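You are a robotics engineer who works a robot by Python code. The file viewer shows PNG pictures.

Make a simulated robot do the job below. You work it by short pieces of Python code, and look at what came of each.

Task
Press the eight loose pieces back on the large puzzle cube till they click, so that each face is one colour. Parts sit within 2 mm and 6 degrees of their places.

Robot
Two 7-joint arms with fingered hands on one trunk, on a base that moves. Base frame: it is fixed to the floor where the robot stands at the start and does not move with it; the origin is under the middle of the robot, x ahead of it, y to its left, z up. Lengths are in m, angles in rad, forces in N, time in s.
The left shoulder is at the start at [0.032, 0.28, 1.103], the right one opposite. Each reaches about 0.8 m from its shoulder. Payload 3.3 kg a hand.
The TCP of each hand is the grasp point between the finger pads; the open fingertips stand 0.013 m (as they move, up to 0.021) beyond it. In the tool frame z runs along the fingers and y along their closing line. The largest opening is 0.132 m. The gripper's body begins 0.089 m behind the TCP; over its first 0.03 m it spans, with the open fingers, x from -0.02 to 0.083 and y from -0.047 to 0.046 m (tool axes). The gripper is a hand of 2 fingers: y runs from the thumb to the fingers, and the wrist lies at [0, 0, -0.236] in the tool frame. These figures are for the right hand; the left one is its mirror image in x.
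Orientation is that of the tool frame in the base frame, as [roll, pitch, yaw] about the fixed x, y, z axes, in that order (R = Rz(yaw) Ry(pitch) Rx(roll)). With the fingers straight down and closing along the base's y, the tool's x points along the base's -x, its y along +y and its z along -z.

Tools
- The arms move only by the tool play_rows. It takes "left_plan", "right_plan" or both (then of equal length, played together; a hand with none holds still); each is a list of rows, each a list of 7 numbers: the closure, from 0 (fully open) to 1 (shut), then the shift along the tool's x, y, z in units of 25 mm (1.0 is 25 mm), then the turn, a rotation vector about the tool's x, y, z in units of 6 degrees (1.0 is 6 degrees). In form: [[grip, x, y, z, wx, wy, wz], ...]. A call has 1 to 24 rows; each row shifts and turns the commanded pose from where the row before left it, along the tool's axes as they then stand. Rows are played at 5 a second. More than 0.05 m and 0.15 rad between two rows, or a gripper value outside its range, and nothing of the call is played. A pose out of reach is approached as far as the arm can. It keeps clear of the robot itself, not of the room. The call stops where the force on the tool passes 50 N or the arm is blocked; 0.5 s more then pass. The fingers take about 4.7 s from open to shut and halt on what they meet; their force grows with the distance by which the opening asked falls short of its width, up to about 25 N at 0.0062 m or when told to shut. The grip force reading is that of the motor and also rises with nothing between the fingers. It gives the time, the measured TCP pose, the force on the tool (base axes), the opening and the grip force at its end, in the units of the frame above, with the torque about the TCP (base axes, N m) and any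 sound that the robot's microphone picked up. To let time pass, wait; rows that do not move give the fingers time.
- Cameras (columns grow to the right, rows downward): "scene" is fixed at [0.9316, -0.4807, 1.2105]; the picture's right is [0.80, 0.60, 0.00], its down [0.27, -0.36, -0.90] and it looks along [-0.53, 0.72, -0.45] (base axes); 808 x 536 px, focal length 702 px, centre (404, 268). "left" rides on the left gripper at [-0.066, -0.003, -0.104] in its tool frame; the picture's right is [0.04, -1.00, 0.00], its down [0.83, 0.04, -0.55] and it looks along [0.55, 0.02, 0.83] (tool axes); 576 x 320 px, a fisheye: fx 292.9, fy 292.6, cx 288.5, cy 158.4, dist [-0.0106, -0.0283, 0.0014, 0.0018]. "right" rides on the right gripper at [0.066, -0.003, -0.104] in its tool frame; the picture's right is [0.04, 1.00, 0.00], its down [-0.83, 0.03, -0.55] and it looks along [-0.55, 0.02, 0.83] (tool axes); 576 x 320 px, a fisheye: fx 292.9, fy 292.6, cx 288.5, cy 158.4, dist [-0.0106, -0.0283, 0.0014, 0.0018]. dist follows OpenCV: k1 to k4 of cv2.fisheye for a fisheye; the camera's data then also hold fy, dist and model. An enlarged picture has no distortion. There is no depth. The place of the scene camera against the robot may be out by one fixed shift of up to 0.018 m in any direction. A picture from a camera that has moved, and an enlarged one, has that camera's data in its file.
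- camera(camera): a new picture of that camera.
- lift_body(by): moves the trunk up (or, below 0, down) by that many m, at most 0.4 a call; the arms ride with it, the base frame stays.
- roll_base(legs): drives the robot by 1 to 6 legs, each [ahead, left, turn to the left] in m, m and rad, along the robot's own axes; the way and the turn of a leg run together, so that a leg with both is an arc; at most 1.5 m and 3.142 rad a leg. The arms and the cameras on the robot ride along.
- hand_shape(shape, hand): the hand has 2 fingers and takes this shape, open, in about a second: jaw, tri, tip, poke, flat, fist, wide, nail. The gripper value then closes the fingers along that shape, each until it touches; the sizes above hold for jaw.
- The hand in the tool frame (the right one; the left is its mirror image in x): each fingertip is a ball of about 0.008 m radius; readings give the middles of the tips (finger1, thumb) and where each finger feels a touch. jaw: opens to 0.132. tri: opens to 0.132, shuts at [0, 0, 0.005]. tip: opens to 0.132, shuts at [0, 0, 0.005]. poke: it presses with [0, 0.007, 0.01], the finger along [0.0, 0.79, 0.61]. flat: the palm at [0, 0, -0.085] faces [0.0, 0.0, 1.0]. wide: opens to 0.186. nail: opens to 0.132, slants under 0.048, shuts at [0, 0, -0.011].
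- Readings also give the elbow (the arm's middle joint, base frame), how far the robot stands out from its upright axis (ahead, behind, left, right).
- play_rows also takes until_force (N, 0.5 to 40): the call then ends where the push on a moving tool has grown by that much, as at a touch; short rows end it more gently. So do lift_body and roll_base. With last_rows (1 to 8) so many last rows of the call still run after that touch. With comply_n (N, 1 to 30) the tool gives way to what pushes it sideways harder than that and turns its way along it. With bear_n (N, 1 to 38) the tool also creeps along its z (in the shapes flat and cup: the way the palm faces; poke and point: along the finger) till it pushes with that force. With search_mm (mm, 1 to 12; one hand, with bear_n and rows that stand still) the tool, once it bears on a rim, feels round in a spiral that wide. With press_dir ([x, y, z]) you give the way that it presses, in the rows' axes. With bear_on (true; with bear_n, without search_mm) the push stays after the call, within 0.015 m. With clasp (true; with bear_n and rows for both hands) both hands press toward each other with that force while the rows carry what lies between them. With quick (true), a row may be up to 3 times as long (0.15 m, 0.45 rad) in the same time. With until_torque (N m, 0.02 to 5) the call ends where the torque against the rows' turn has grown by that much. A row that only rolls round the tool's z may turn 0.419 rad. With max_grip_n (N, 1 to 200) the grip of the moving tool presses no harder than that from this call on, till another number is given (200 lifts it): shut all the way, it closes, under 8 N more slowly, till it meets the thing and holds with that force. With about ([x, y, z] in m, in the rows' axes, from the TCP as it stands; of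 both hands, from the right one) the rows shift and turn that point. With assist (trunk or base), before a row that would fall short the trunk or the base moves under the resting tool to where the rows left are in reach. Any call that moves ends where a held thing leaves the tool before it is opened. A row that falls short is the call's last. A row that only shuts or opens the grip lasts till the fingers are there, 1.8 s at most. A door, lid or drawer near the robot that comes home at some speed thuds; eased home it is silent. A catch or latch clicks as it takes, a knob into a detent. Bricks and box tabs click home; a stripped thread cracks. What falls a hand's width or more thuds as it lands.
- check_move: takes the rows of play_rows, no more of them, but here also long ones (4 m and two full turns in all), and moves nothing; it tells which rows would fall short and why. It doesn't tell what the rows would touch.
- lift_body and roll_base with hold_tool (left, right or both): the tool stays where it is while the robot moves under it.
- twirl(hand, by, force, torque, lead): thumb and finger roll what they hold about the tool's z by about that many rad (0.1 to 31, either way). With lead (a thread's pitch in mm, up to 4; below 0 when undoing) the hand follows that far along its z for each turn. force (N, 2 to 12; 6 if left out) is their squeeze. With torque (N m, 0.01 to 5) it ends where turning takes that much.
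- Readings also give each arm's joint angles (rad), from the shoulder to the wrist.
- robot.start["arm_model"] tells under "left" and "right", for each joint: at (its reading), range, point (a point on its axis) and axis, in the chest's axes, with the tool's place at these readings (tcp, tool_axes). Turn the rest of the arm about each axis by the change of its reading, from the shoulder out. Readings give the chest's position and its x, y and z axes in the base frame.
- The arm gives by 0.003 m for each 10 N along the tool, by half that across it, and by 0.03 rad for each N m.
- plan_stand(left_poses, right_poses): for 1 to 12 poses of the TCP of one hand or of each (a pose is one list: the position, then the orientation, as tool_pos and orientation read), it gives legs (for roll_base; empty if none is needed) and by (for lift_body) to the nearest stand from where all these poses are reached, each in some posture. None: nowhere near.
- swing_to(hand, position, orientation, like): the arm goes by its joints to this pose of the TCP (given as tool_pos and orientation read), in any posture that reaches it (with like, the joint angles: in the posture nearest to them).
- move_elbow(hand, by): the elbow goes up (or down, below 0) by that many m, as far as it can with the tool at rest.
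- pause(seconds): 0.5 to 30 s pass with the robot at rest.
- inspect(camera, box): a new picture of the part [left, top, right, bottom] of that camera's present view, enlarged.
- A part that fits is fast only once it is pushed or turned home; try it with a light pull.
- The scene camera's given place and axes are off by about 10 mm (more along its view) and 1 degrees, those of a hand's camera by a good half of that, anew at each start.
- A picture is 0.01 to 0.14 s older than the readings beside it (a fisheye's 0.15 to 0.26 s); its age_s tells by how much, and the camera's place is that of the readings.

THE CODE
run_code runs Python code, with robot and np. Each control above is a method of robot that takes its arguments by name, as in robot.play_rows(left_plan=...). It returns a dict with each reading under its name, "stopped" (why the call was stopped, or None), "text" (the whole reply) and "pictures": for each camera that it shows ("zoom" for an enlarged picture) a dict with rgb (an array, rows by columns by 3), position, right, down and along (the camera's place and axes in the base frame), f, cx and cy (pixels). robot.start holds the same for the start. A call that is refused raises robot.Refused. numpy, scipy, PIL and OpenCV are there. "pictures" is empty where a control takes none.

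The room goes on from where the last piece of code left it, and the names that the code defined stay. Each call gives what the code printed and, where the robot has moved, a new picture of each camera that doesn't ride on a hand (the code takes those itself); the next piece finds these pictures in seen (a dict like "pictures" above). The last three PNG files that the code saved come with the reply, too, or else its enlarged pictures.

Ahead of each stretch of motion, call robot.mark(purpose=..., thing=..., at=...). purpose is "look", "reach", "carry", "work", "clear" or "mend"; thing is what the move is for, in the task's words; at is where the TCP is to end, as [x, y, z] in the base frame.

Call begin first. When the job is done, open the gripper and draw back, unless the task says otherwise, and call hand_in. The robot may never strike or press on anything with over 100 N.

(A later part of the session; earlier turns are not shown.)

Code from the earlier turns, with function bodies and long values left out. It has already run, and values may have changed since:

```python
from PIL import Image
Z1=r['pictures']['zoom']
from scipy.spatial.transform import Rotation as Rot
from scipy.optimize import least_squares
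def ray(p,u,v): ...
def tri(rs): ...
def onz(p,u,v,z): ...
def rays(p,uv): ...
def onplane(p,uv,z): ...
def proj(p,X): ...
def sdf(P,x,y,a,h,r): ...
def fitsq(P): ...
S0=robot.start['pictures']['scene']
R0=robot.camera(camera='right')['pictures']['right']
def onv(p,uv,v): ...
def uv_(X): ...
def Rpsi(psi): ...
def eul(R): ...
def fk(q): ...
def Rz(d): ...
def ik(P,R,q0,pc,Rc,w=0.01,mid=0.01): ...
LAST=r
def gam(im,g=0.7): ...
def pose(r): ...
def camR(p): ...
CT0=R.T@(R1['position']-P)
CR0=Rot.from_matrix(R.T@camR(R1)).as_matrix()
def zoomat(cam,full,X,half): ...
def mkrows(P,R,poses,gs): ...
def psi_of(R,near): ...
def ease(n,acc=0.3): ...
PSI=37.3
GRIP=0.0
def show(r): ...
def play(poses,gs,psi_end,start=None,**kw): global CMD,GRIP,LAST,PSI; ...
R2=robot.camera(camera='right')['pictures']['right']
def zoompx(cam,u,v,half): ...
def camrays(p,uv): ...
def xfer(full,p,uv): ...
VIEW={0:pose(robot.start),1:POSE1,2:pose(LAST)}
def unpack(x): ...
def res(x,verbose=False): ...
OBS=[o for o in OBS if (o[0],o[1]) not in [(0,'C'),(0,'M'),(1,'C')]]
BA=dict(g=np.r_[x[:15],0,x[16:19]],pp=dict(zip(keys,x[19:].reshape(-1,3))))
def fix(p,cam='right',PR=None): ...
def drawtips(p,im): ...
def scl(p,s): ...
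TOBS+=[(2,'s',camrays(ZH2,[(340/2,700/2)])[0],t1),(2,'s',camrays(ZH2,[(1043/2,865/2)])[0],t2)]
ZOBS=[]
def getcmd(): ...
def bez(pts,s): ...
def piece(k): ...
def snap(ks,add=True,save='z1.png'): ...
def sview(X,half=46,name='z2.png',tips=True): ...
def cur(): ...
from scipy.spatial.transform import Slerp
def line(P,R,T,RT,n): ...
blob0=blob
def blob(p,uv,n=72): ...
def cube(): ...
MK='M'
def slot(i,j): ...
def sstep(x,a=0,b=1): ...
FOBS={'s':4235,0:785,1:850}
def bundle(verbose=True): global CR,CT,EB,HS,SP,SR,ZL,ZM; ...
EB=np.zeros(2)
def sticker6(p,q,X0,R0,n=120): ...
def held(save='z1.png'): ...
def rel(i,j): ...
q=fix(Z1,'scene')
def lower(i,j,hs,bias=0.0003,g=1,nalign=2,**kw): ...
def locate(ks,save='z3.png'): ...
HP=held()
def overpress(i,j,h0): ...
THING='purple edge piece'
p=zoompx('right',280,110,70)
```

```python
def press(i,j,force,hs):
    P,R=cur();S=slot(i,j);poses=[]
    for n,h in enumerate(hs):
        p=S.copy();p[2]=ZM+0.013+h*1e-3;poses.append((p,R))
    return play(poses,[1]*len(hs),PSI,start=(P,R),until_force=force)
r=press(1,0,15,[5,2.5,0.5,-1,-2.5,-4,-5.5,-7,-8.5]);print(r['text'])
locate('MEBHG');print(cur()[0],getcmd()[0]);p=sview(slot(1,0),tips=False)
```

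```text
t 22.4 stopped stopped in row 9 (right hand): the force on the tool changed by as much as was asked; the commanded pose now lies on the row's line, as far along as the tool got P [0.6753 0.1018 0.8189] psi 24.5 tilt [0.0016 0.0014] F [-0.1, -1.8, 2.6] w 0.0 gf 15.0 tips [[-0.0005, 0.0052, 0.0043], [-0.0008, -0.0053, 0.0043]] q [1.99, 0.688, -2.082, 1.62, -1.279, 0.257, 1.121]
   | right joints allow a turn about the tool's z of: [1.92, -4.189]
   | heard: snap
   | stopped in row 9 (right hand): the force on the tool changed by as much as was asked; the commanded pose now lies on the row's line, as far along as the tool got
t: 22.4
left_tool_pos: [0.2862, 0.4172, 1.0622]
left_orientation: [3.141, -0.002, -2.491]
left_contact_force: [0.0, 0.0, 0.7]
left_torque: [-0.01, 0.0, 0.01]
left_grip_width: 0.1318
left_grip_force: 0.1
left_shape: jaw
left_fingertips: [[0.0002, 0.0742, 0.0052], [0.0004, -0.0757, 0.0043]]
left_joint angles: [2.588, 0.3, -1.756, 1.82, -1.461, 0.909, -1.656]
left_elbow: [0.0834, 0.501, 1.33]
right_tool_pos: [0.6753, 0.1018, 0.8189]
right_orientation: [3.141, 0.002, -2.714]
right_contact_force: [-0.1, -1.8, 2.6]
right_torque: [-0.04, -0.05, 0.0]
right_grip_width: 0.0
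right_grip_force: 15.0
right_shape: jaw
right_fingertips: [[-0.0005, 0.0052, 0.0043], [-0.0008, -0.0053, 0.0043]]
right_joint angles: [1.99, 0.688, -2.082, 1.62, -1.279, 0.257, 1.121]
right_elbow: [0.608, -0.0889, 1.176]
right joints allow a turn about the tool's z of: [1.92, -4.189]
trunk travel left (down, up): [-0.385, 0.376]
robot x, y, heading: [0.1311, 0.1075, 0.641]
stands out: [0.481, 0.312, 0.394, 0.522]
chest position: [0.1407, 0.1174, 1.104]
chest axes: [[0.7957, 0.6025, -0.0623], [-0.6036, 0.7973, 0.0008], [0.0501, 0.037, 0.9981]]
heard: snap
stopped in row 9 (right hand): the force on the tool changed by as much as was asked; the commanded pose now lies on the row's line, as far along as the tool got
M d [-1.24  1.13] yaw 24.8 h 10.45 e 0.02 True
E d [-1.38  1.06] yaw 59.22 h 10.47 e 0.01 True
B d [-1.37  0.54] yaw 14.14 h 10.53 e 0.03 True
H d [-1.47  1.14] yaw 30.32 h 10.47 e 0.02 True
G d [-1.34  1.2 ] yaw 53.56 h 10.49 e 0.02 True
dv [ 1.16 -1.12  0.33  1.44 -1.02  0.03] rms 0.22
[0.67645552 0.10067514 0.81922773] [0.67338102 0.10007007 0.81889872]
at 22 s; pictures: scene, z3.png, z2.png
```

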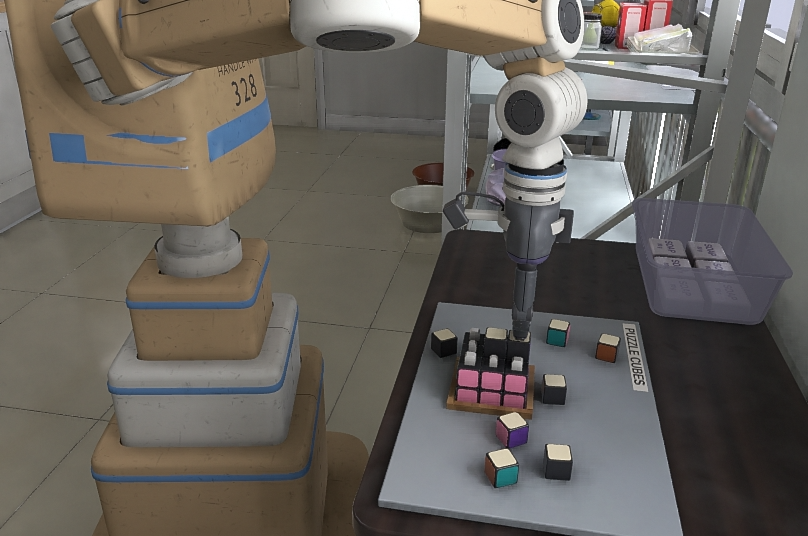

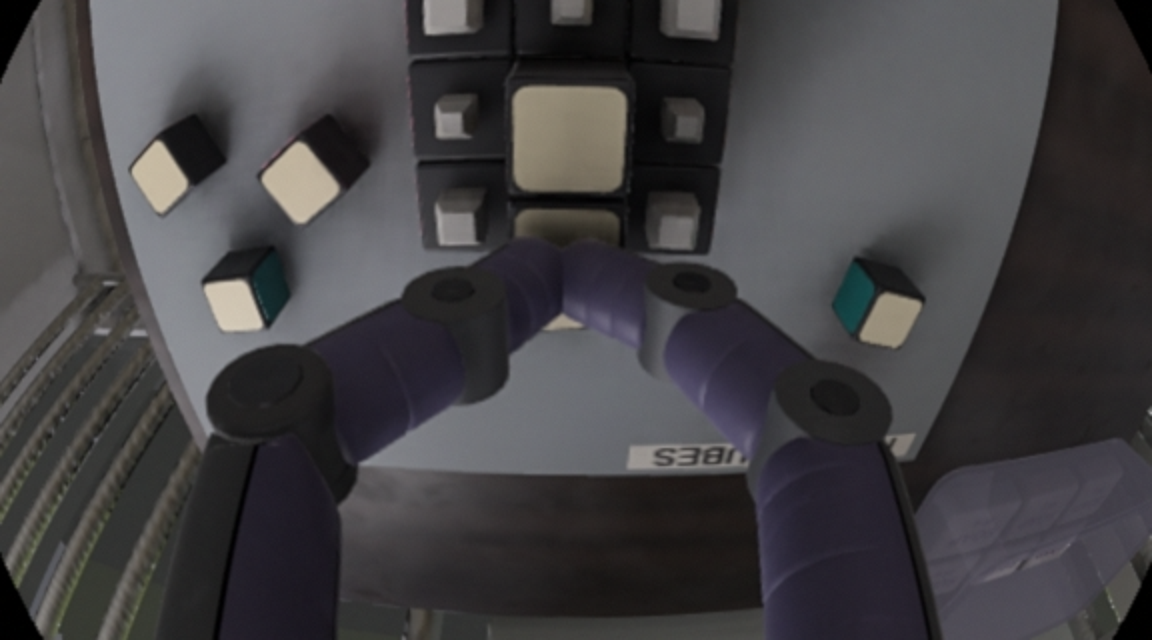

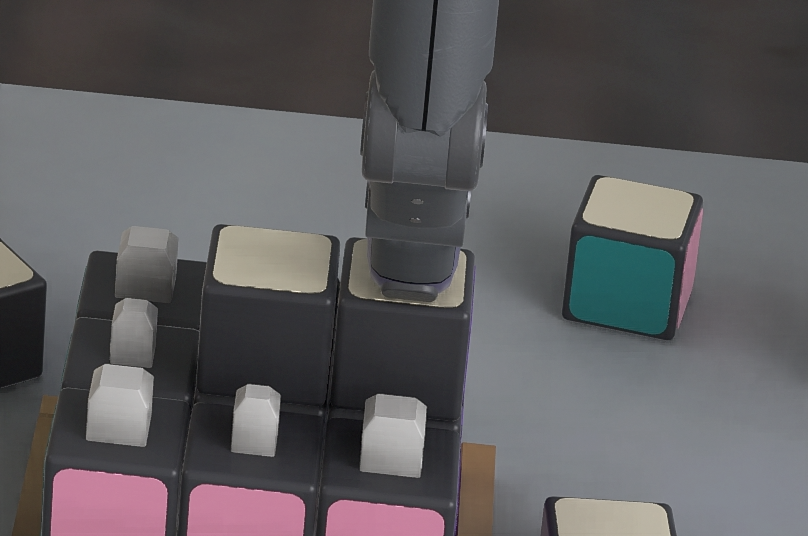

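```python
LOOSE=set('ABCDEGH');FILLED={(0,0),(1,0)}
def boxes(skip=None):
    M,U,V,a=cube();B=[]
    for k in LOOSE:
        if k!=skip:B.append((k,piece(k)-[0,0,0.0125],np.degrees(BA['pp'][k][2]),np.array([0.0125]*3)))
    B.append(('body',M-[0,0,0.05],a,np.array([0.0377,0.0377,0.025])))
    B.append(('tray',M-[0,0,0.069],a,np.array([0.047,0.047,0.007])))
    for i in(-1,0,1):
        for j in(-1,0,1):
            if (i,j) in FILLED:B.append(((i,j),slot(i,j)-[0,0,0.0125],a,np.array([0.0125]*3)))
            else:B.append((('peg',i,j),slot(i,j)-[0,0,0.0187],a,np.array([0.0055,0.0055,0.0063])))
    return B
def handpts(g,hold):
    w=0.025 if hold else 0.132*(1-g);t=w/2+0.008;out=[]
    for s in(1,-1):
        ch=np.array([[0,s*t,0.0047],[0,s*(t+0.015),-0.015],[0,s*(0.042+0.35*t),-0.047],[0,s*0.035,-0.09]])
        for a,b,r in zip(ch[:-1],ch[1:],(0.009,0.012,0.014)):
            for x in np.linspace(0,1,5):out.append([*(a+(b-a)*x),r])
    for x in(0,0.03,0.066):out.append([x,0,-0.109,0.02])
    return np.array(out)
def clearance(poses,gs,hold=False,skip=None):
    B=boxes(skip);res=[]
    hp=np.array([[x,y,z,0] for x in np.linspace(-.0125,.0125,5) for y in np.linspace(-.0125,.0125,5) for z in(0,0.0125,0.025)])
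    for (P,R),g in zip(poses,gs):
        H=handpts(g,hold)
        if hold:H=np.vstack([H,hp+[*HP[0],0]])
        X=P+H[:,:3]@R.T;best=(9,None)
        for k,c,a,h in B:
            q=np.abs((X-c)@Rz(a))-h;d=(np.linalg.norm(np.maximum(q,0),axis=1)+np.minimum(q.max(1),0)-H[:,3]).min()
            if d<best[0]:best=(d,k)
        res.append((int(round(best[0]*1e3)),best[1]))
    return res
def cmdpose(): return getcmd()[0],cur()[1]
def plan_reach(k,psi,up=0.03,down=0.06,n=None,h=0.024,y0=0.05,y1=0.9):
    P,R=cmdpose();T=piece(k)+[0,0,h]
    if n is None:n=int(max(12,abs(psi-PSI)/5.3+1))
    s=ease(n);zt=max(P[2]+up,T[2]+down)
    pts=bez([P,P+[0,0,up],[P[0],P[1],zt],[T[0],T[1],zt],T+[0,0,down*0.7],T],s)
    ys=np.r_[0,ease(n-2,0.2),1];Rrel=Rpsi(psi_of(R,PSI)).T@R;p0=psi_of(R,PSI)
    poses=[(p,Rpsi(p0+(psi-p0)*y)) for p,y in zip(pts,ys)]
    gs=np.maximum(0.72,GRIP-np.arange(n)*0.04)
    print(clearance(poses,gs))
    for a in range(0,n,24):
        rows=mkrows(P,R,poses,gs)
        if a==0:print(robot.check_move(right_plan=rows[:24])['text'].split('\n')[0],'maxrot',np.abs(np.array(rows)[:,4:]).max().round(2),'n',n)
    return poses,gs,psi,(P,R)
q=fix(S0,'scene');print('bin',uv_(onplane(q,[(655,312),(755,322)],0.73)),uv_(onplane(q,[(652,275),(790,275)],0.81)),uv_(piece('C')))
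PL=plan_reach('C',100.3)
```

```text
bin [[0.836 0.038 0.73 ]
 [0.965 0.037 0.73 ]] [[ 0.813 -0.013  0.81 ]
 [ 0.986  0.024  0.81 ]] [[ 0.762 -0.095  0.759]]
[(0, (1, 0)), (7, (1, 0)), (16, (1, 0)), (21, (1, 0)), (29, (1, 0)), (40, (1, 0)), (55, (1, 0)), (66, 'body'), (64, 'B'), (57, 'B'), (46, 'C'), (34, 'C'), (24, 'C'), (18, 'C'), (15, 'C')]
right hand would fall short: row 12 (row 12: joint 3 at its end (1 is at the shoulder); short by 0.007 m and 0.052 rad; another posture of the arm reaches the last pose; with assist the robot looks for a place from which the rows are in reach) maxrot 1.16 n 15
at 22 s; pictures: scene
```

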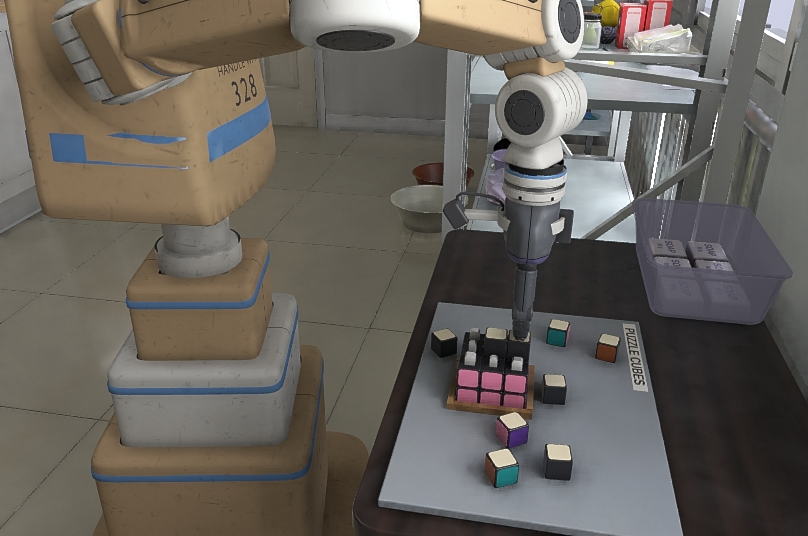

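```python
def plan_reach(k,psi,up=0.03,down=0.03,n=None,h=0.024,mid=None,extra=True):
    P,R=cmdpose();T=piece(k)+[0,0,h]
    if n is None:n=int(max(12,abs(psi-PSI)/6.3+3))
    s=ease(n);m=(P+T)/2;m[2]=P[2]+up if mid is None else mid
    pts=bez([P,P+[0,0,up],m,T+[0,0,down],T],s)
    ys=np.r_[0,ease(n-2,0.2),1];p0=psi_of(R,PSI)
    poses=[(p,Rpsi(p0+(psi-p0)*y)) for p,y in zip(pts,ys)]
    gs=np.maximum(0.72,GRIP-np.arange(n)*0.04)
    print(clearance(poses,gs))
    ex=[(T-[0,0,d],poses[-1][1]) for d in(0.008,0.016,0.024)]
    allp=poses+ex
    if len(allp)>24:allp=allp[::-1][::2][::-1]
    rows=mkrows(P,R,poses,gs)
    print(robot.check_move(right_plan=mkrows(P,R,allp,[0.72]*len(allp)))['text'].split('\n')[0],'maxrot',np.abs(np.array(rows)[:,4:]).max().round(2),'n',n)
    return poses,gs,psi,(P,R)
for dn in (0.04,0.025,0.01):
    PL=plan_reach('C',100.3,up=0.025,down=dn)
Rc=np.array(LAST['chest axes']).T;pc=np.array(LAST['chest position']);Rc=Rot.from_matrix(Rc).as_matrix()
for h in (0.06,0.03,0):print(ik(piece('C')+[0,0,h],Rpsi(100.3),np.array(LAST['right_joint angles']),pc,Rc))
```

```text
[(0, (1, 0)), (6, (1, 0)), (11, (1, 0)), (17, (1, 0)), (27, (1, 0)), (41, (1, 0)), (54, 'body'), (59, 'B'), (51, 'B'), (42, 'C'), (31, 'C'), (23, 'C'), (18, 'C'), (15, 'C')]
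right hand would fall short: row 13 (row 13: joint 3 at its end (1 is at the shoulder); short by 0.008 m and 0.035 rad; another posture of the arm reaches the last pose; with assist the robot looks for a place from which the rows are in reach) maxrot 1.27 n 14
[(0, (1, 0)), (5, (1, 0)), (10, (1, 0)), (16, (1, 0)), (26, (1, 0)), (39, (1, 0)), (50, 'body'), (56, 'B'), (47, 'B'), (39, 'C'), (29, 'C'), (22, 'C'), (17, 'C'), (15, 'C')]
right hand would fall short: row 16 (row 16: joint 3 at its end (1 is at the shoulder); short by 0.008 m and 0.0 rad; another posture of the arm reaches the last pose; with assist the robot looks for a place from which the rows are in reach) maxrot 1.27 n 14
[(0, (1, 0)), (5, (1, 0)), (10, (1, 0)), (14, (1, 0)), (24, (1, 0)), (37, (1, 0)), (46, 'body'), (52, 'body'), (44, 'B'), (35, 'B'), (25, 'C'), (20, 'C'), (17, 'C'), (15, 'C')]
right hand would fall short: row 13 (row 13: joint 3 at its end (1 is at the shoulder); short by 0.005 m and 0.017 rad; another posture of the arm reaches the last pose; with assist the robot looks for a place from which the rows are in reach) maxrot 1.27 n 14
(array([ 1.79507915, -0.0063983 , -2.56563   ,  0.52000959, -1.0914949 ,  0.92124826, -0.41862705]), np.float64(0.026358648709236765), array([0.54485636, 0.09276809, 1.12794326]))
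(array([ 1.72595047, -0.00921309, -2.56563   ,  0.48839715, -1.04164728,  0.89289525, -0.39366989]), np.float64(0.024410028967338796), array([0.54510116, 0.09401341, 1.10777743]))
(array([ 1.65514501, -0.01252674, -2.56563   ,  0.45221116, -0.99019158,  0.86359374, -0.37047323]), np.float64(0.033336202413972185), array([0.5441145 , 0.09450922, 1.08710886]))
at 22 s; pictures: scene
```

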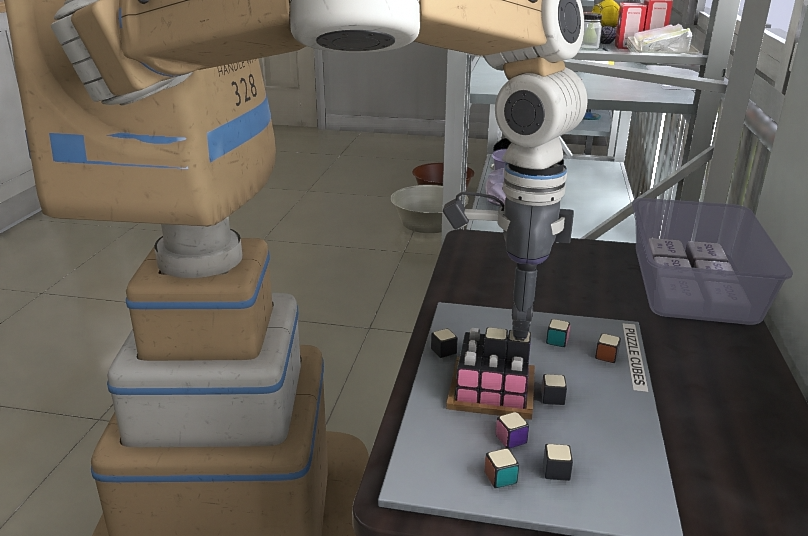

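```python
def Rpp(psi,pit): return Rpsi(psi)@Rot.from_euler('y',-pit,degrees=True).as_matrix()
print(Rpp(100.3,12)[:,2])
def plan_reach(k,psi,up=0.03,down=0.04,n=None,h=0.024,mid=None,pit=0,after=None):
    P,R=cmdpose();RT=Rpp(psi,pit);T=piece(k)+[0,0,h-0.004]-RT@[0,0,0.004]
    if n is None:n=int(max(12,abs(psi-PSI)/6.3+3))
    s=ease(n);m=(P+T)/2;m[2]=P[2]+up if mid is None else mid
    pts=bez([P,P+[0,0,up],m,T+[0,0,down],T],s)
    ys=np.r_[0,ease(n-2,0.2),1];p0=psi_of(R,PSI);t0=Rot.from_matrix(Rpsi(p0).T@R).as_rotvec();t1=np.radians([0,-pit,0])
    poses=[(p,Rpsi(p0+(psi-p0)*y)@Rot.from_rotvec(t0+(t1-t0)*y).as_matrix()) for p,y in zip(pts,ys)]
    gs=np.maximum(0.72,GRIP-np.arange(n)*0.04)
    print(clearance(poses,gs))
    ex=[(T-[0,0,d],poses[-1][1]) for d in(0.012,0.024)];print('at grasp',clearance(ex,[0.72]*2,skip=k))
    allp=poses+ex+(after or [])
    if len(allp)>24:allp=poses[::-1][::2][::-1]+ex+(after or [])
    rows=mkrows(P,R,poses,gs)
    print(robot.check_move(right_plan=mkrows(P,R,allp,[0.72]*len(allp)))['text'].split('\n')[0],'maxrot',np.linalg.norm(np.array(rows)[:,4:],axis=1).max().round(2),'n',n,len(allp))
    return poses,gs,psi,(P,R)
for pit in (10,14):
    A_=piece('C');B_=slot(0,1)
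    after=[(A_+[0,0,0.02],Rpp(100.3,pit))]+[(A_+(B_-A_)*w+[0,0,0.04],Rpp(100.3-165.6*w,pit)) for w in(0.25,0.5,0.75,1)]+[(B_,Rpp(-65.3,pit)),(B_,Rpp(-70,pit))]
    PL=plan_reach('C',100.3,up=0.025,pit=pit,after=after)
    print(ik(piece('C'),Rpp(100.3,pit),np.array(LAST['right_joint angles']),pc,Rc))
    print(ik(B_,Rpp(-65.3,pit),np.array(LAST['right_joint angles'])+[0,0,0,0,0,0,1.6],pc,Rc))
```

```text
[-0.03717507  0.2045612  -0.9781476 ]
[(0, (1, 0)), (6, (1, 0)), (11, (1, 0)), (17, (1, 0)), (28, (1, 0)), (42, (1, 0)), (54, 'body'), (59, 'B'), (51, 'B'), (42, 'C'), (31, 'C'), (23, 'C'), (18, 'C'), (15, 'C')]
at grasp [(14, 'B'), (5, 'B')]
every row is in reach maxrot 1.28 n 14 23
(array([ 1.76641432,  0.23209563, -2.4260351 ,  0.84417533, -0.76781652,  0.67068596, -0.22882408]), np.float64(0.000396432697949235), array([0.58230247, 0.03808361, 1.12138784]))
(array([ 2.00823749,  0.452231  , -2.19987615,  1.67044917, -1.26381427,  0.25880246,  2.92126139]), np.float64(5.155453714841208e-05), array([ 0.59404979, -0.02558758,  1.18828305]))
[(0, (1, 0)), (6, (1, 0)), (11, (1, 0)), (17, (1, 0)), (28, (1, 0)), (42, (1, 0)), (54, 'body'), (59, 'B'), (51, 'B'), (42, 'C'), (31, 'C'), (23, 'C'), (18, 'C'), (15, 'C')]
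at grasp [(14, 'B'), (5, 'B')]
every row is in reach maxrot 1.29 n 14 23
(array([ 1.76213005,  0.31723236, -2.34285592,  0.91314133, -0.75332911,  0.60743482, -0.25915709]), np.float64(0.0003113187432514412), array([0.59218022, 0.01713263, 1.12110928]))
(array([ 2.00925679,  0.37263552, -2.23514869,  1.63546225, -1.28487259,  0.27983686,  2.94403302]), np.float64(6.289864313441566e-05), array([ 0.58678348, -0.00424669,  1.19057882]))
at 22 s; pictures: scene
```

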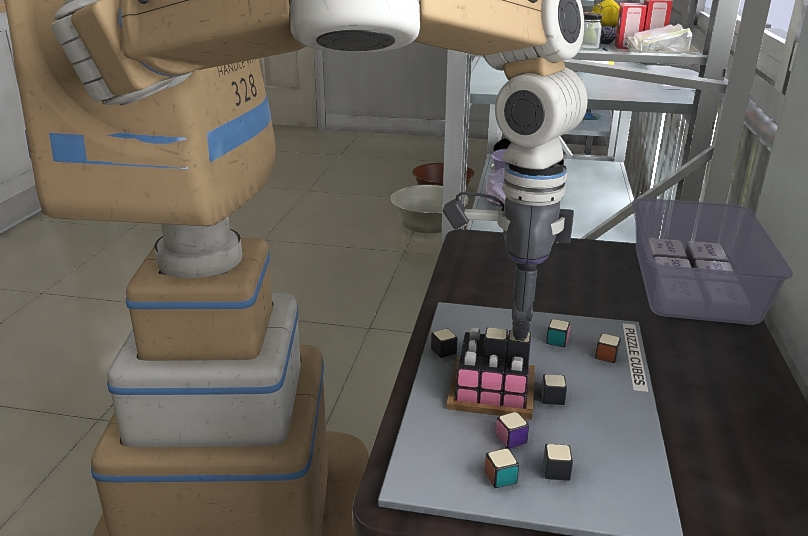

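```python
THING='orange edge piece'
PL=plan_reach('C',100.3,up=0.025,pit=10)
robot.mark(purpose='reach',thing=THING,at=piece('C').round(4).tolist())
r=play(*PL);print(CMD[0])
locate('CB');print(cur()[0],getcmd()[0]);p=sview(slot(0,0),tips=False)
def tops(cells,half=46):
    # seated tops against their places, in the scene camera
    M,U,V,a=cube();u,v=proj(fix(S0,'scene'),M)[0];p=zoompx('scene',u,v,half);q=fix(p,'scene');out={}
    for c in cells:
        S=slot(*c)
        try:
            C=blob(p,proj(q,S)[0]);t,e=fitsq(onplane(q,C,ZM));d=np.r_[t[:2]-S[:2],0]
            vd=S-SP;k=-vd[2]/(vd@V)
            print(c,'du %.2f dv %.2f (or dz %.2f) yaw %.2f h %.2f e %.2f'%(d@U*1e3,d@V*1e3,d@V*1e3*k,np.degrees(t[2])-a,t[3]*1e3,e))
        except Exception as ex:print(c,'fail',ex)
tops(sorted(FILLED))
```

```text
[(0, (1, 0)), (6, (1, 0)), (11, (1, 0)), (17, (1, 0)), (28, (1, 0)), (42, (1, 0)), (54, 'body'), (59, 'B'), (51, 'B'), (42, 'C'), (31, 'C'), (23, 'C'), (18, 'C'), (15, 'C')]
at grasp [(14, 'B'), (5, 'B')]
every row is in reach maxrot 1.28 n 14 16
t 26.2 stopped None P [0.7319 0.2317 0.7821] psi 100.36 tilt [-0.0323  0.1681] F [0.8, -0.1, 0.4] w 0.0362 gf 0.1 tips [[-0.0001, 0.0256, 0.0049], [0.0003, -0.0272, 0.0044]] q [1.782, 0.271, -2.229, 0.827, -1.005, 0.59, -0.398]
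   | right joints allow a turn about the tool's z of: [3.84, -2.793]
[0.73197543 0.23174388 0.78260689]
C d [-0.19 -3.25] yaw 10.23 h 10.5 e 0.03 True
B d [-0.12 -3.36] yaw 14.06 h 10.39 e 1.13 False
dv [ 0.24  2.88  0.52  0.05 -0.2   0.06] rms 0.54
[0.73214449 0.23458454 0.782619  ] [0.73214575 0.2320713  0.78169975]
(0, 0) du 0.11 dv 0.16 (or dz 0.10) yaw -0.05 h 10.60 e 0.08
(1, 0) du 0.07 dv 0.41 (or dz 0.25) yaw -0.32 h 10.61 e 0.08
at 26 s; pictures: scene, z3.png, z2.png
```

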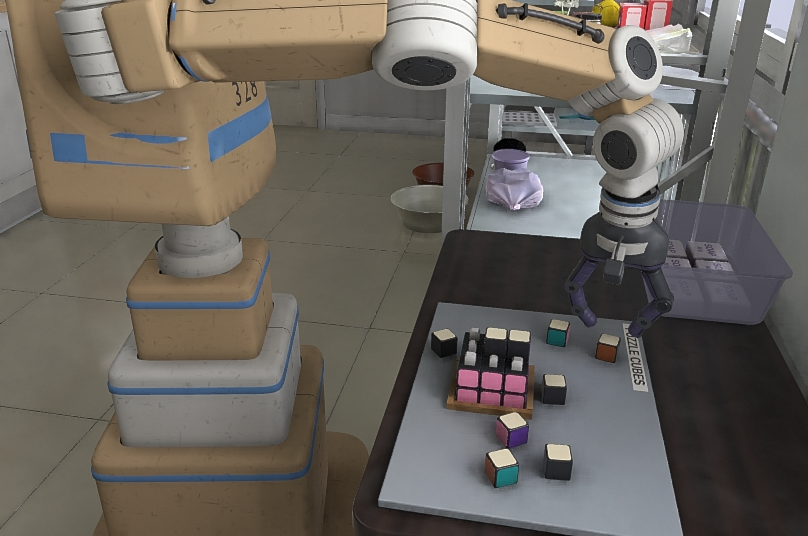

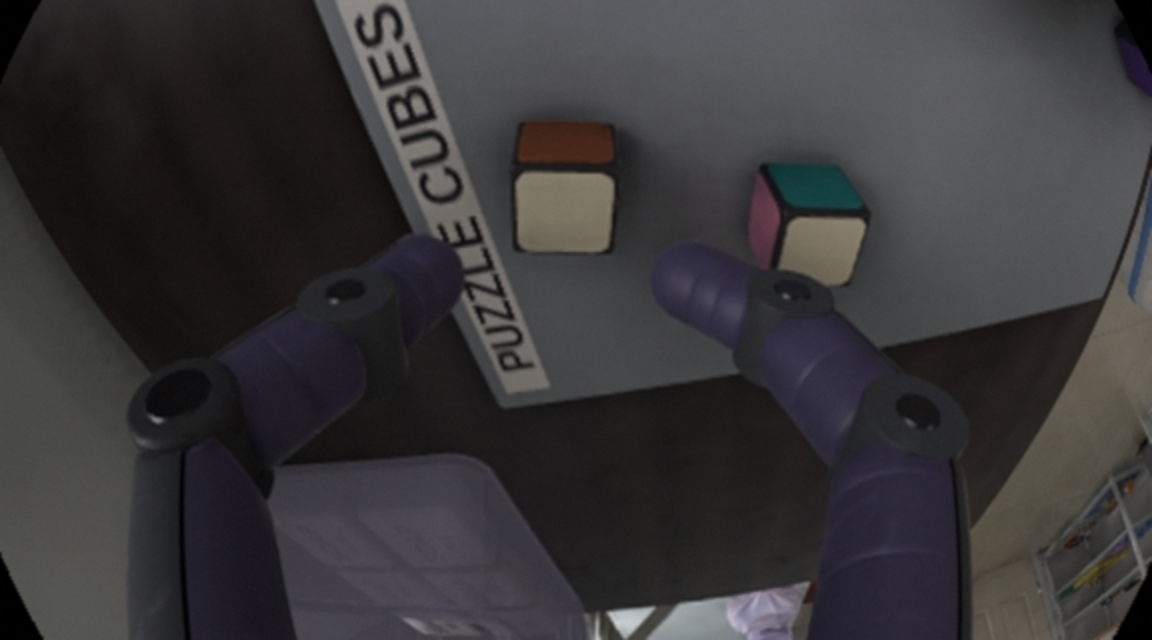

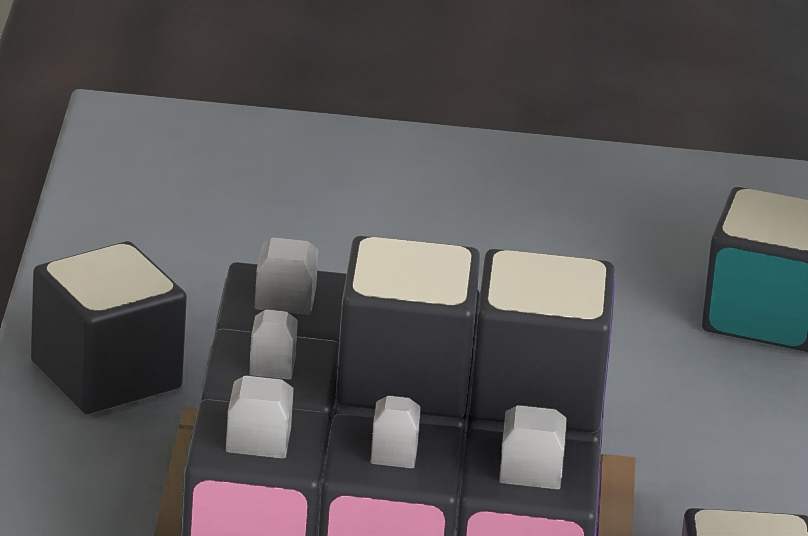

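```python
def picpose(p):
    R=Rot.from_matrix(camR(p)@CR0.T).as_matrix();return np.array(p['position'])-R@CT0,R
rr=robot.camera(camera='right');p=rr['pictures']['right'];print(rr['text'],p['age_s'])
for pp_,PR in [(p,pose(LAST)),(R2,VIEW[2]),(R0,VIEW[0])]:
    a_,b_=picpose(pp_);print((a_-PR[0]).round(4),Rot.from_matrix(b_@PR[1].T).as_rotvec().round(4))
_=sview(piece('C')+[0,0,0.01])
```

```text
taken 0.172
[-0.0002  0.0002 -0.0004] [-0.0015  0.0001  0.0043]
[-0.0002  0.0005  0.0024] [-0.0016  0.0009  0.0031]
[-0.0002  0.0011  0.    ] [-0.001  -0.0011  0.0035]
at 26 s; pictures: z2.png
```

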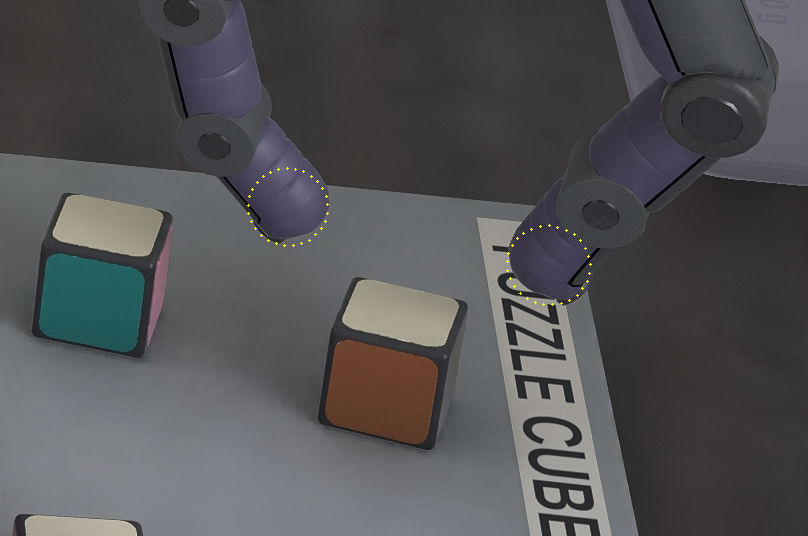

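```python
def locate(ks,save='z3.png'):
    n=len(OBS);snap(ks,save=save)
    if len(OBS)==n:print('no fix');return False
    v=max(VIEW);P,R=VIEW[v]
    def f(d):
        R2=Rot.from_rotvec(d[3:]).as_matrix()@R;o=P+d[:3]+R2@CT;out=[]
        for _,k,dd in OBS[n:]:
            D=dd@(R2@CR).T;L=((ZM if k[0]=='M' else ZL)-o[2])/D[:,2:3]
            e=(sdf(o+D*L,*BA['pp'][k],HS,0.305*HS+BA['g'][15])-EB[0]*L[:,0]/1900)*1e3/0.08
            out.append(np.sign(e)*np.sqrt(2*(np.sqrt(1+e*e)-1))*0.3)
        return np.concatenate(out+[d/([0.0025]*3+[0.004]*3)])
    s=least_squares(f,np.zeros(6),x_scale=1e-3);BA['dv'][v]=s.x;print('dv',(s.x*1e3).round(2),'rms',s.fun.std().round(2));return True
def descend(k,psi,pit=0,d=0.0038):
    P,R=cur();RT=Rpp(psi,pit);T=piece(k)-[0,0,d]-RT@[0,-0.0002,0.0046]
    return play(line(P,R,T,RT,4),[0.72,0.73,0.75,0.76],psi,start=(P,R))
def graspstate(k):
    P,R=cur();print('piece top in tool',(R.T@(piece(k)-P)*1e3).round(2))
locate('C',save=None);graspstate('C')
descend('C',100.27,10);locate('C');graspstate('C')
```

```text
C d [-0.19 -3.25] yaw 10.23 h 10.5 e 0.03 True
dv [ 0.2   3.19  0.12 -0.92 -0.23  0.23] rms 0.17
piece top in tool [ 6.36  0.65 22.8 ]
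t 27.3 stopped None P [0.7334 0.2298 0.7594] psi 100.36 tilt [-0.0343  0.1677] F [-0.2, 0.4, 0.0] w 0.03 gf 0.0 tips [[-0.0001, 0.0215, 0.0053], [0.0003, -0.0238, 0.0046]] q [1.731, 0.272, -2.227, 0.812, -0.97, 0.569, -0.4]
   | right joints allow a turn about the tool's z of: [3.84, -2.793]
C d [ 1.95 -3.44] yaw 10.29 h 10.21 e 0.03 True
dv [-1.59  1.36  2.48 -0.81 -0.04  0.03] rms 0.17
piece top in tool [-0.67 -0.28  3.37]
at 27 s; pictures: scene, z3.png
```

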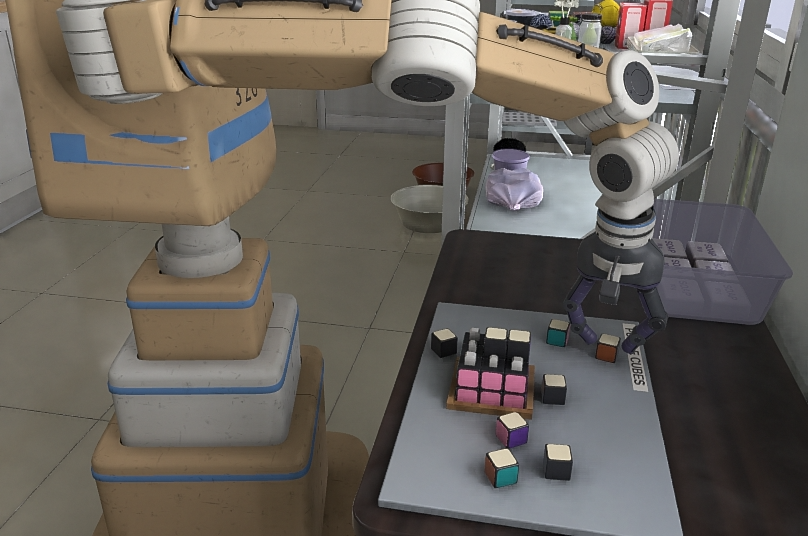

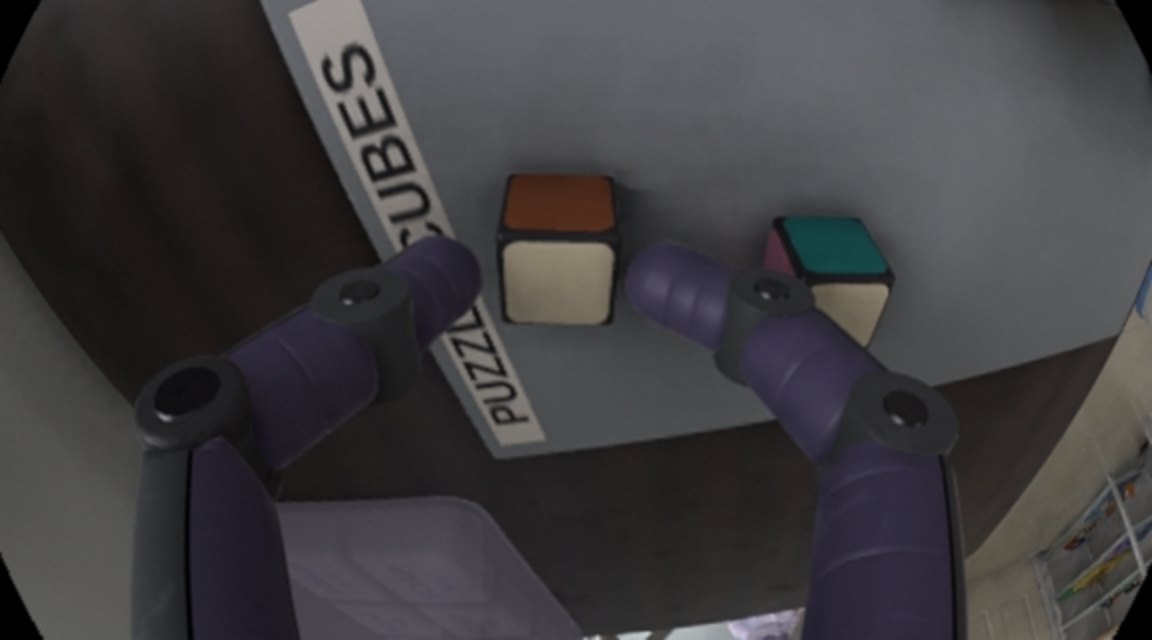

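```python
locate('C',save=None);graspstate('C');print(getcmd()[0]);_=sview(piece('C')+[0,0,0.0])
```

```text
C d [ 1.95 -3.44] yaw 10.29 h 10.21 e 0.03 True
dv [-1.59  1.37  2.47 -0.79 -0.06  0.02] rms 0.17
piece top in tool [-0.67 -0.28  3.36]
[0.73202099 0.22875924 0.75939811]
at 27 s; pictures: scene, z2.png
```

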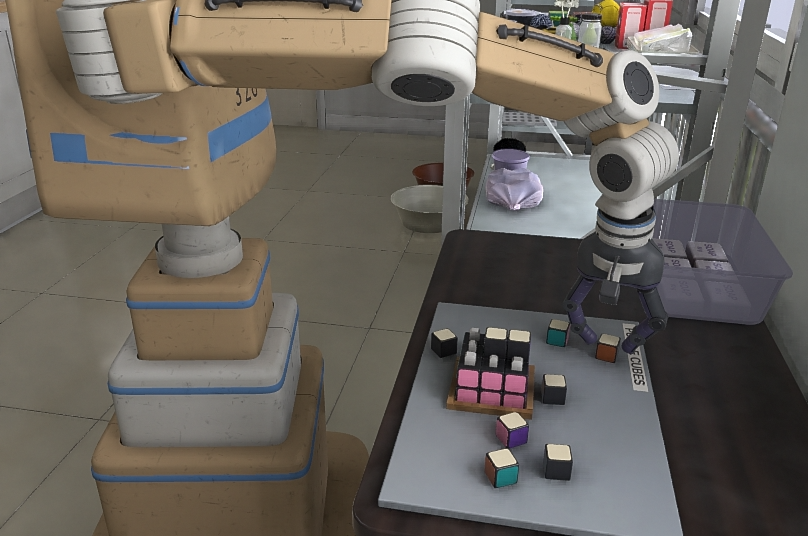

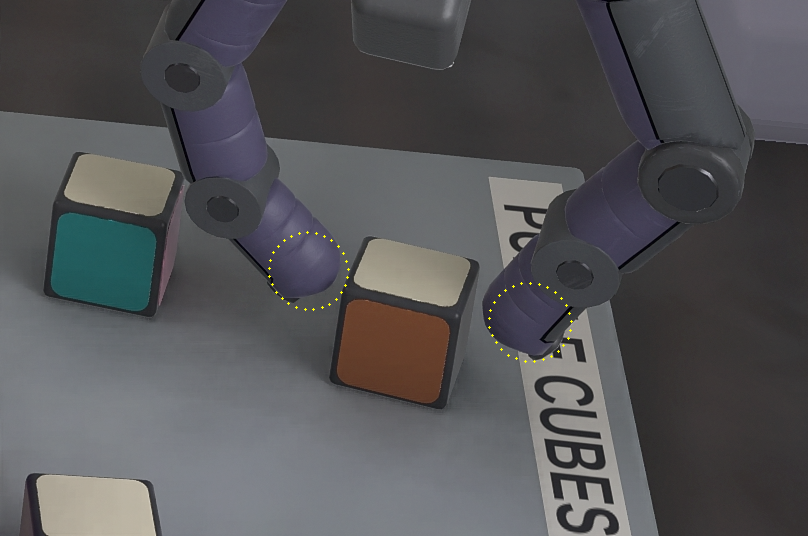

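```python
def closeon(k,psi,pit=0,d=0.0038,force=20):
    P,R=cur();RT=Rpp(psi,pit);T=piece(k)-[0,0,d]-RT@[0,-0.0002,0.0046]
    if np.linalg.norm(T-P)<0.0006:T=P
    return play([(T,R)]*3,[0.76,1,1],psi,start=(P,R),max_grip_n=force)
def held(save='z1.png',pit=0):
    p=zoompx('right',280,143,50);q=fix(p,PR=(np.zeros(3),np.eye(3)))
    c,Rr,e,C=sticker6(p,q,np.array([0,0,0.0]),Rot.from_euler('y',pit,degrees=True).as_matrix())
    print('held top mm',(c*1e3).round(2),'rot deg',np.degrees(Rot.from_matrix(Rr).as_rotvec()).round(2),'e',round(e,3))
    if save:Image.fromarray(gam(p['rgb'],0.8)).save(save)
    return c,Rr
closeon('C',100.27,10);HP=held(pit=10);_=sview(piece('C'))
```

```text
t 28.7 stopped None P [0.7327 0.2296 0.7561] psi 100.36 tilt [-0.0343  0.1677] F [-0.3, 0.7, -0.5] w 0.0186 gf 20.1 tips [[-0.0001, 0.017, 0.0049], [-0.0003, -0.0166, 0.0037]] q [1.724, 0.271, -2.229, 0.806, -0.965, 0.567, -0.4]
   | right_mean force: [-0.01, 0.12, 0.54]
   | right_touch: [[-0.0006, 0.0132, 0.0053], [0.0002, -0.0112, 0.0035]]
   | right joints allow a turn about the tool's z of: [3.84, -2.793]
held top mm [-2.08  0.82 -2.22] rot deg [1.28 9.64 0.43] e 0.02
at 29 s; pictures: scene, z1.png, z2.png
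```

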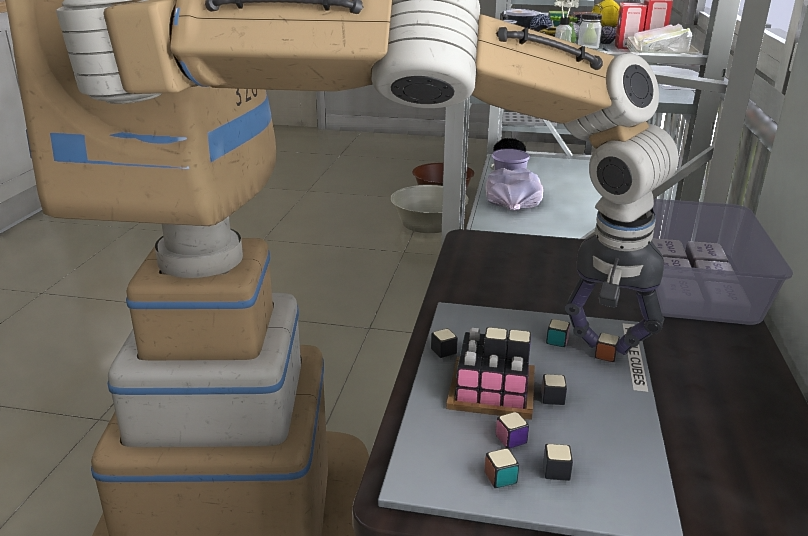

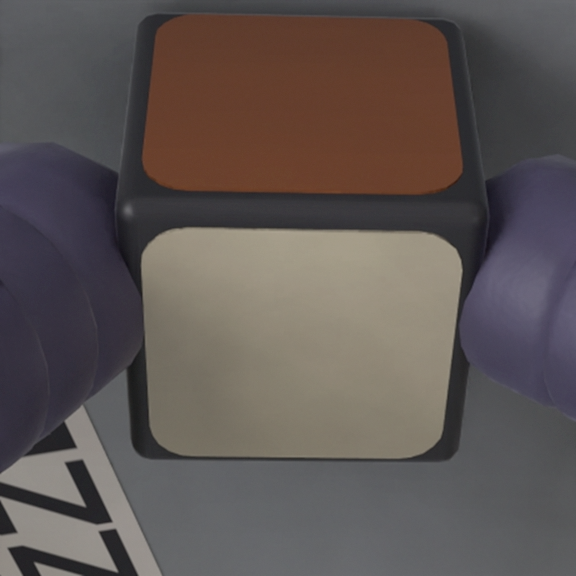

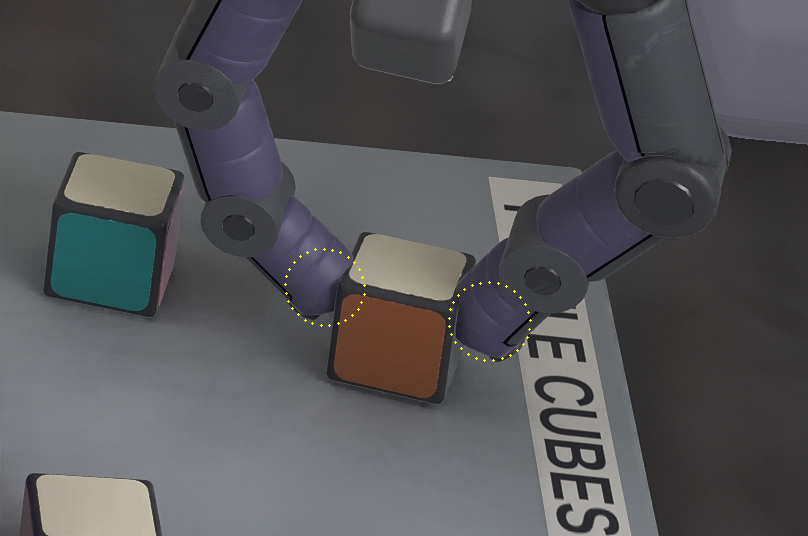

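```python
def plan_carry(k,i,j,psi,n=None,h=0.028,bias=0.0004,lift=0.075,over=0.02):
    M,U,V,a=cube();P,R=getcmd()[0],pose(LAST)[1];ps=a+90*np.round((psi-a)/90)
    RT=Rpsi(ps)@HP[1].T;T=slot(i,j)+bias*(i*U+j*V)+[0,0,h]-RT@HP[0]
    if n is None:n=int(min(23,max(14,abs(ps-PSI)/6.3+2)))
    s=ease(n);pts=bez([P,P+[0,0,lift],T+(P-T)*[0.5,0.5,0]+[0,0,over],T+[0,0,over],T],s)
    p0=psi_of(R,PSI);ys=np.r_[0,ease(n-1,0.2)] if abs(ps-p0)/(n-1)<6.6 else ease(n,0.12)
    t0=Rot.from_matrix(Rpsi(p0).T@R).as_rotvec();t1=Rot.from_matrix(HP[1].T).as_rotvec()
    poses=[(p,Rpsi(p0+(ps-p0)*y)@Rot.from_rotvec(t0+(t1-t0)*y).as_matrix()) for p,y in zip(pts,ys)];poses.append(poses[-1])
    gs=[1]*len(poses);print(clearance(poses,gs,True,k));rows=mkrows(P,R,poses,gs)
    print(robot.check_move(right_plan=rows)['text'].split('\n')[0],'maxrot',np.linalg.norm(np.array(rows)[:,4:],axis=1).max().round(2),'n',n)
    return poses,gs,ps,(P,R)
# drop the views that may have lagged
bad=[v for v in VIEW if v>=5];OBS=[o for o in OBS if o[0] not in bad]
PL=plan_carry('C',0,1,-65)
```

```text
[(8, 'B'), (11, 'B'), (16, 'B'), (22, 'B'), (27, 'B'), (31, 'B'), (32, 'B'), (36, 'B'), (41, 'B'), (46, 'B'), (51, (1, 0)), (44, (1, 0)), (38, (1, 0)), (32, (1, 0)), (29, (1, 0)), (22, (1, 0)), (19, (1, 0)), (17, (1, 0)), (15, (0, 0)), (12, (0, 0)), (9, (0, 0)), (6, (0, 0)), (5, (0, 0)), (5, (0, 0))]
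every row is in reach maxrot 1.33 n 23
at 29 s; pictures: scene
```

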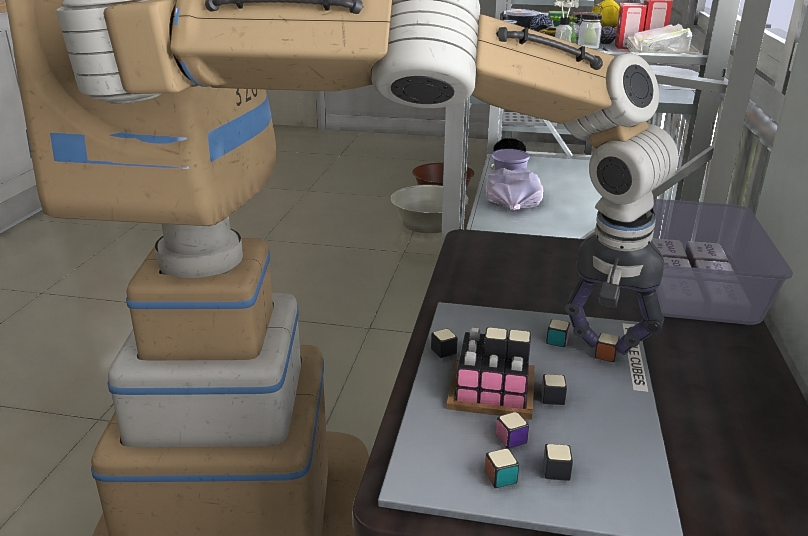

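```python
LOOSE.discard('C')
robot.mark(purpose='carry',thing=THING,at=(slot(0,1)+[0,0,0.002]).round(4).tolist())
r=play(*PL);print(CMD[0])
def addtop(i,j):
    k='M%d%d'%(i,j);BA['pp'][k]=np.r_[slot(i,j)[:2],BA['pp'][MK][2]];return k
addtop(1,0)
locate(['M','M10','A','D','B','E','G','H']);HP=held(pit=10);rel(0,1);_=sview(slot(0,1),tips=False)
```

```text
t 34.5 stopped None P [0.6413 0.116  0.8337] psi -65.01 tilt [ 0.089  -0.1375] F [0.1, 0.5, 1.1] w 0.0191 gf 20.0 tips [[-0.0001, 0.017, 0.0049], [-0.0003, -0.0166, 0.0037]] q [2.077, 0.485, -2.157, 1.738, -1.309, 0.272, 2.939]
   | right_touch: [[0.0006, 0.0133, 0.0038], [-0.0002, -0.0106, 0.0045]]
   | right joints allow a turn about the tool's z of: [0.0, -5.934]
[0.63920295 0.1148457  0.83409832]
M d [0.4 5.6] yaw 24.57 h 11.72 e 0.63 False
M10 d [2.67 7.28] yaw 5.95 h 12.9 e 2.04 False
A out; D d [0.42 3.68] yaw 29.89 h 10.51 e 0.02 True
B out; E d [0.59 3.07] yaw 59.25 h 10.56 e 0.02 True
G d [0.71 2.78] yaw 53.88 h 10.56 e 0.15 False
H d [0.67 3.28] yaw 30.43 h 10.49 e 0.05 True
dv [-0.33 -4.02 -1.03  1.95 -4.66 -0.59] rms 0.19
held top mm [-4.5   0.52  5.62] rot deg [ 0.1  13.17 -0.46] e 0.397
top-slot [ 0.33 -6.62 19.22] bottom [ 0.93 -4.95 -5.72] yaw 0.99
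at 35 s; pictures: scene, z3.png, z1.png, z2.png
```

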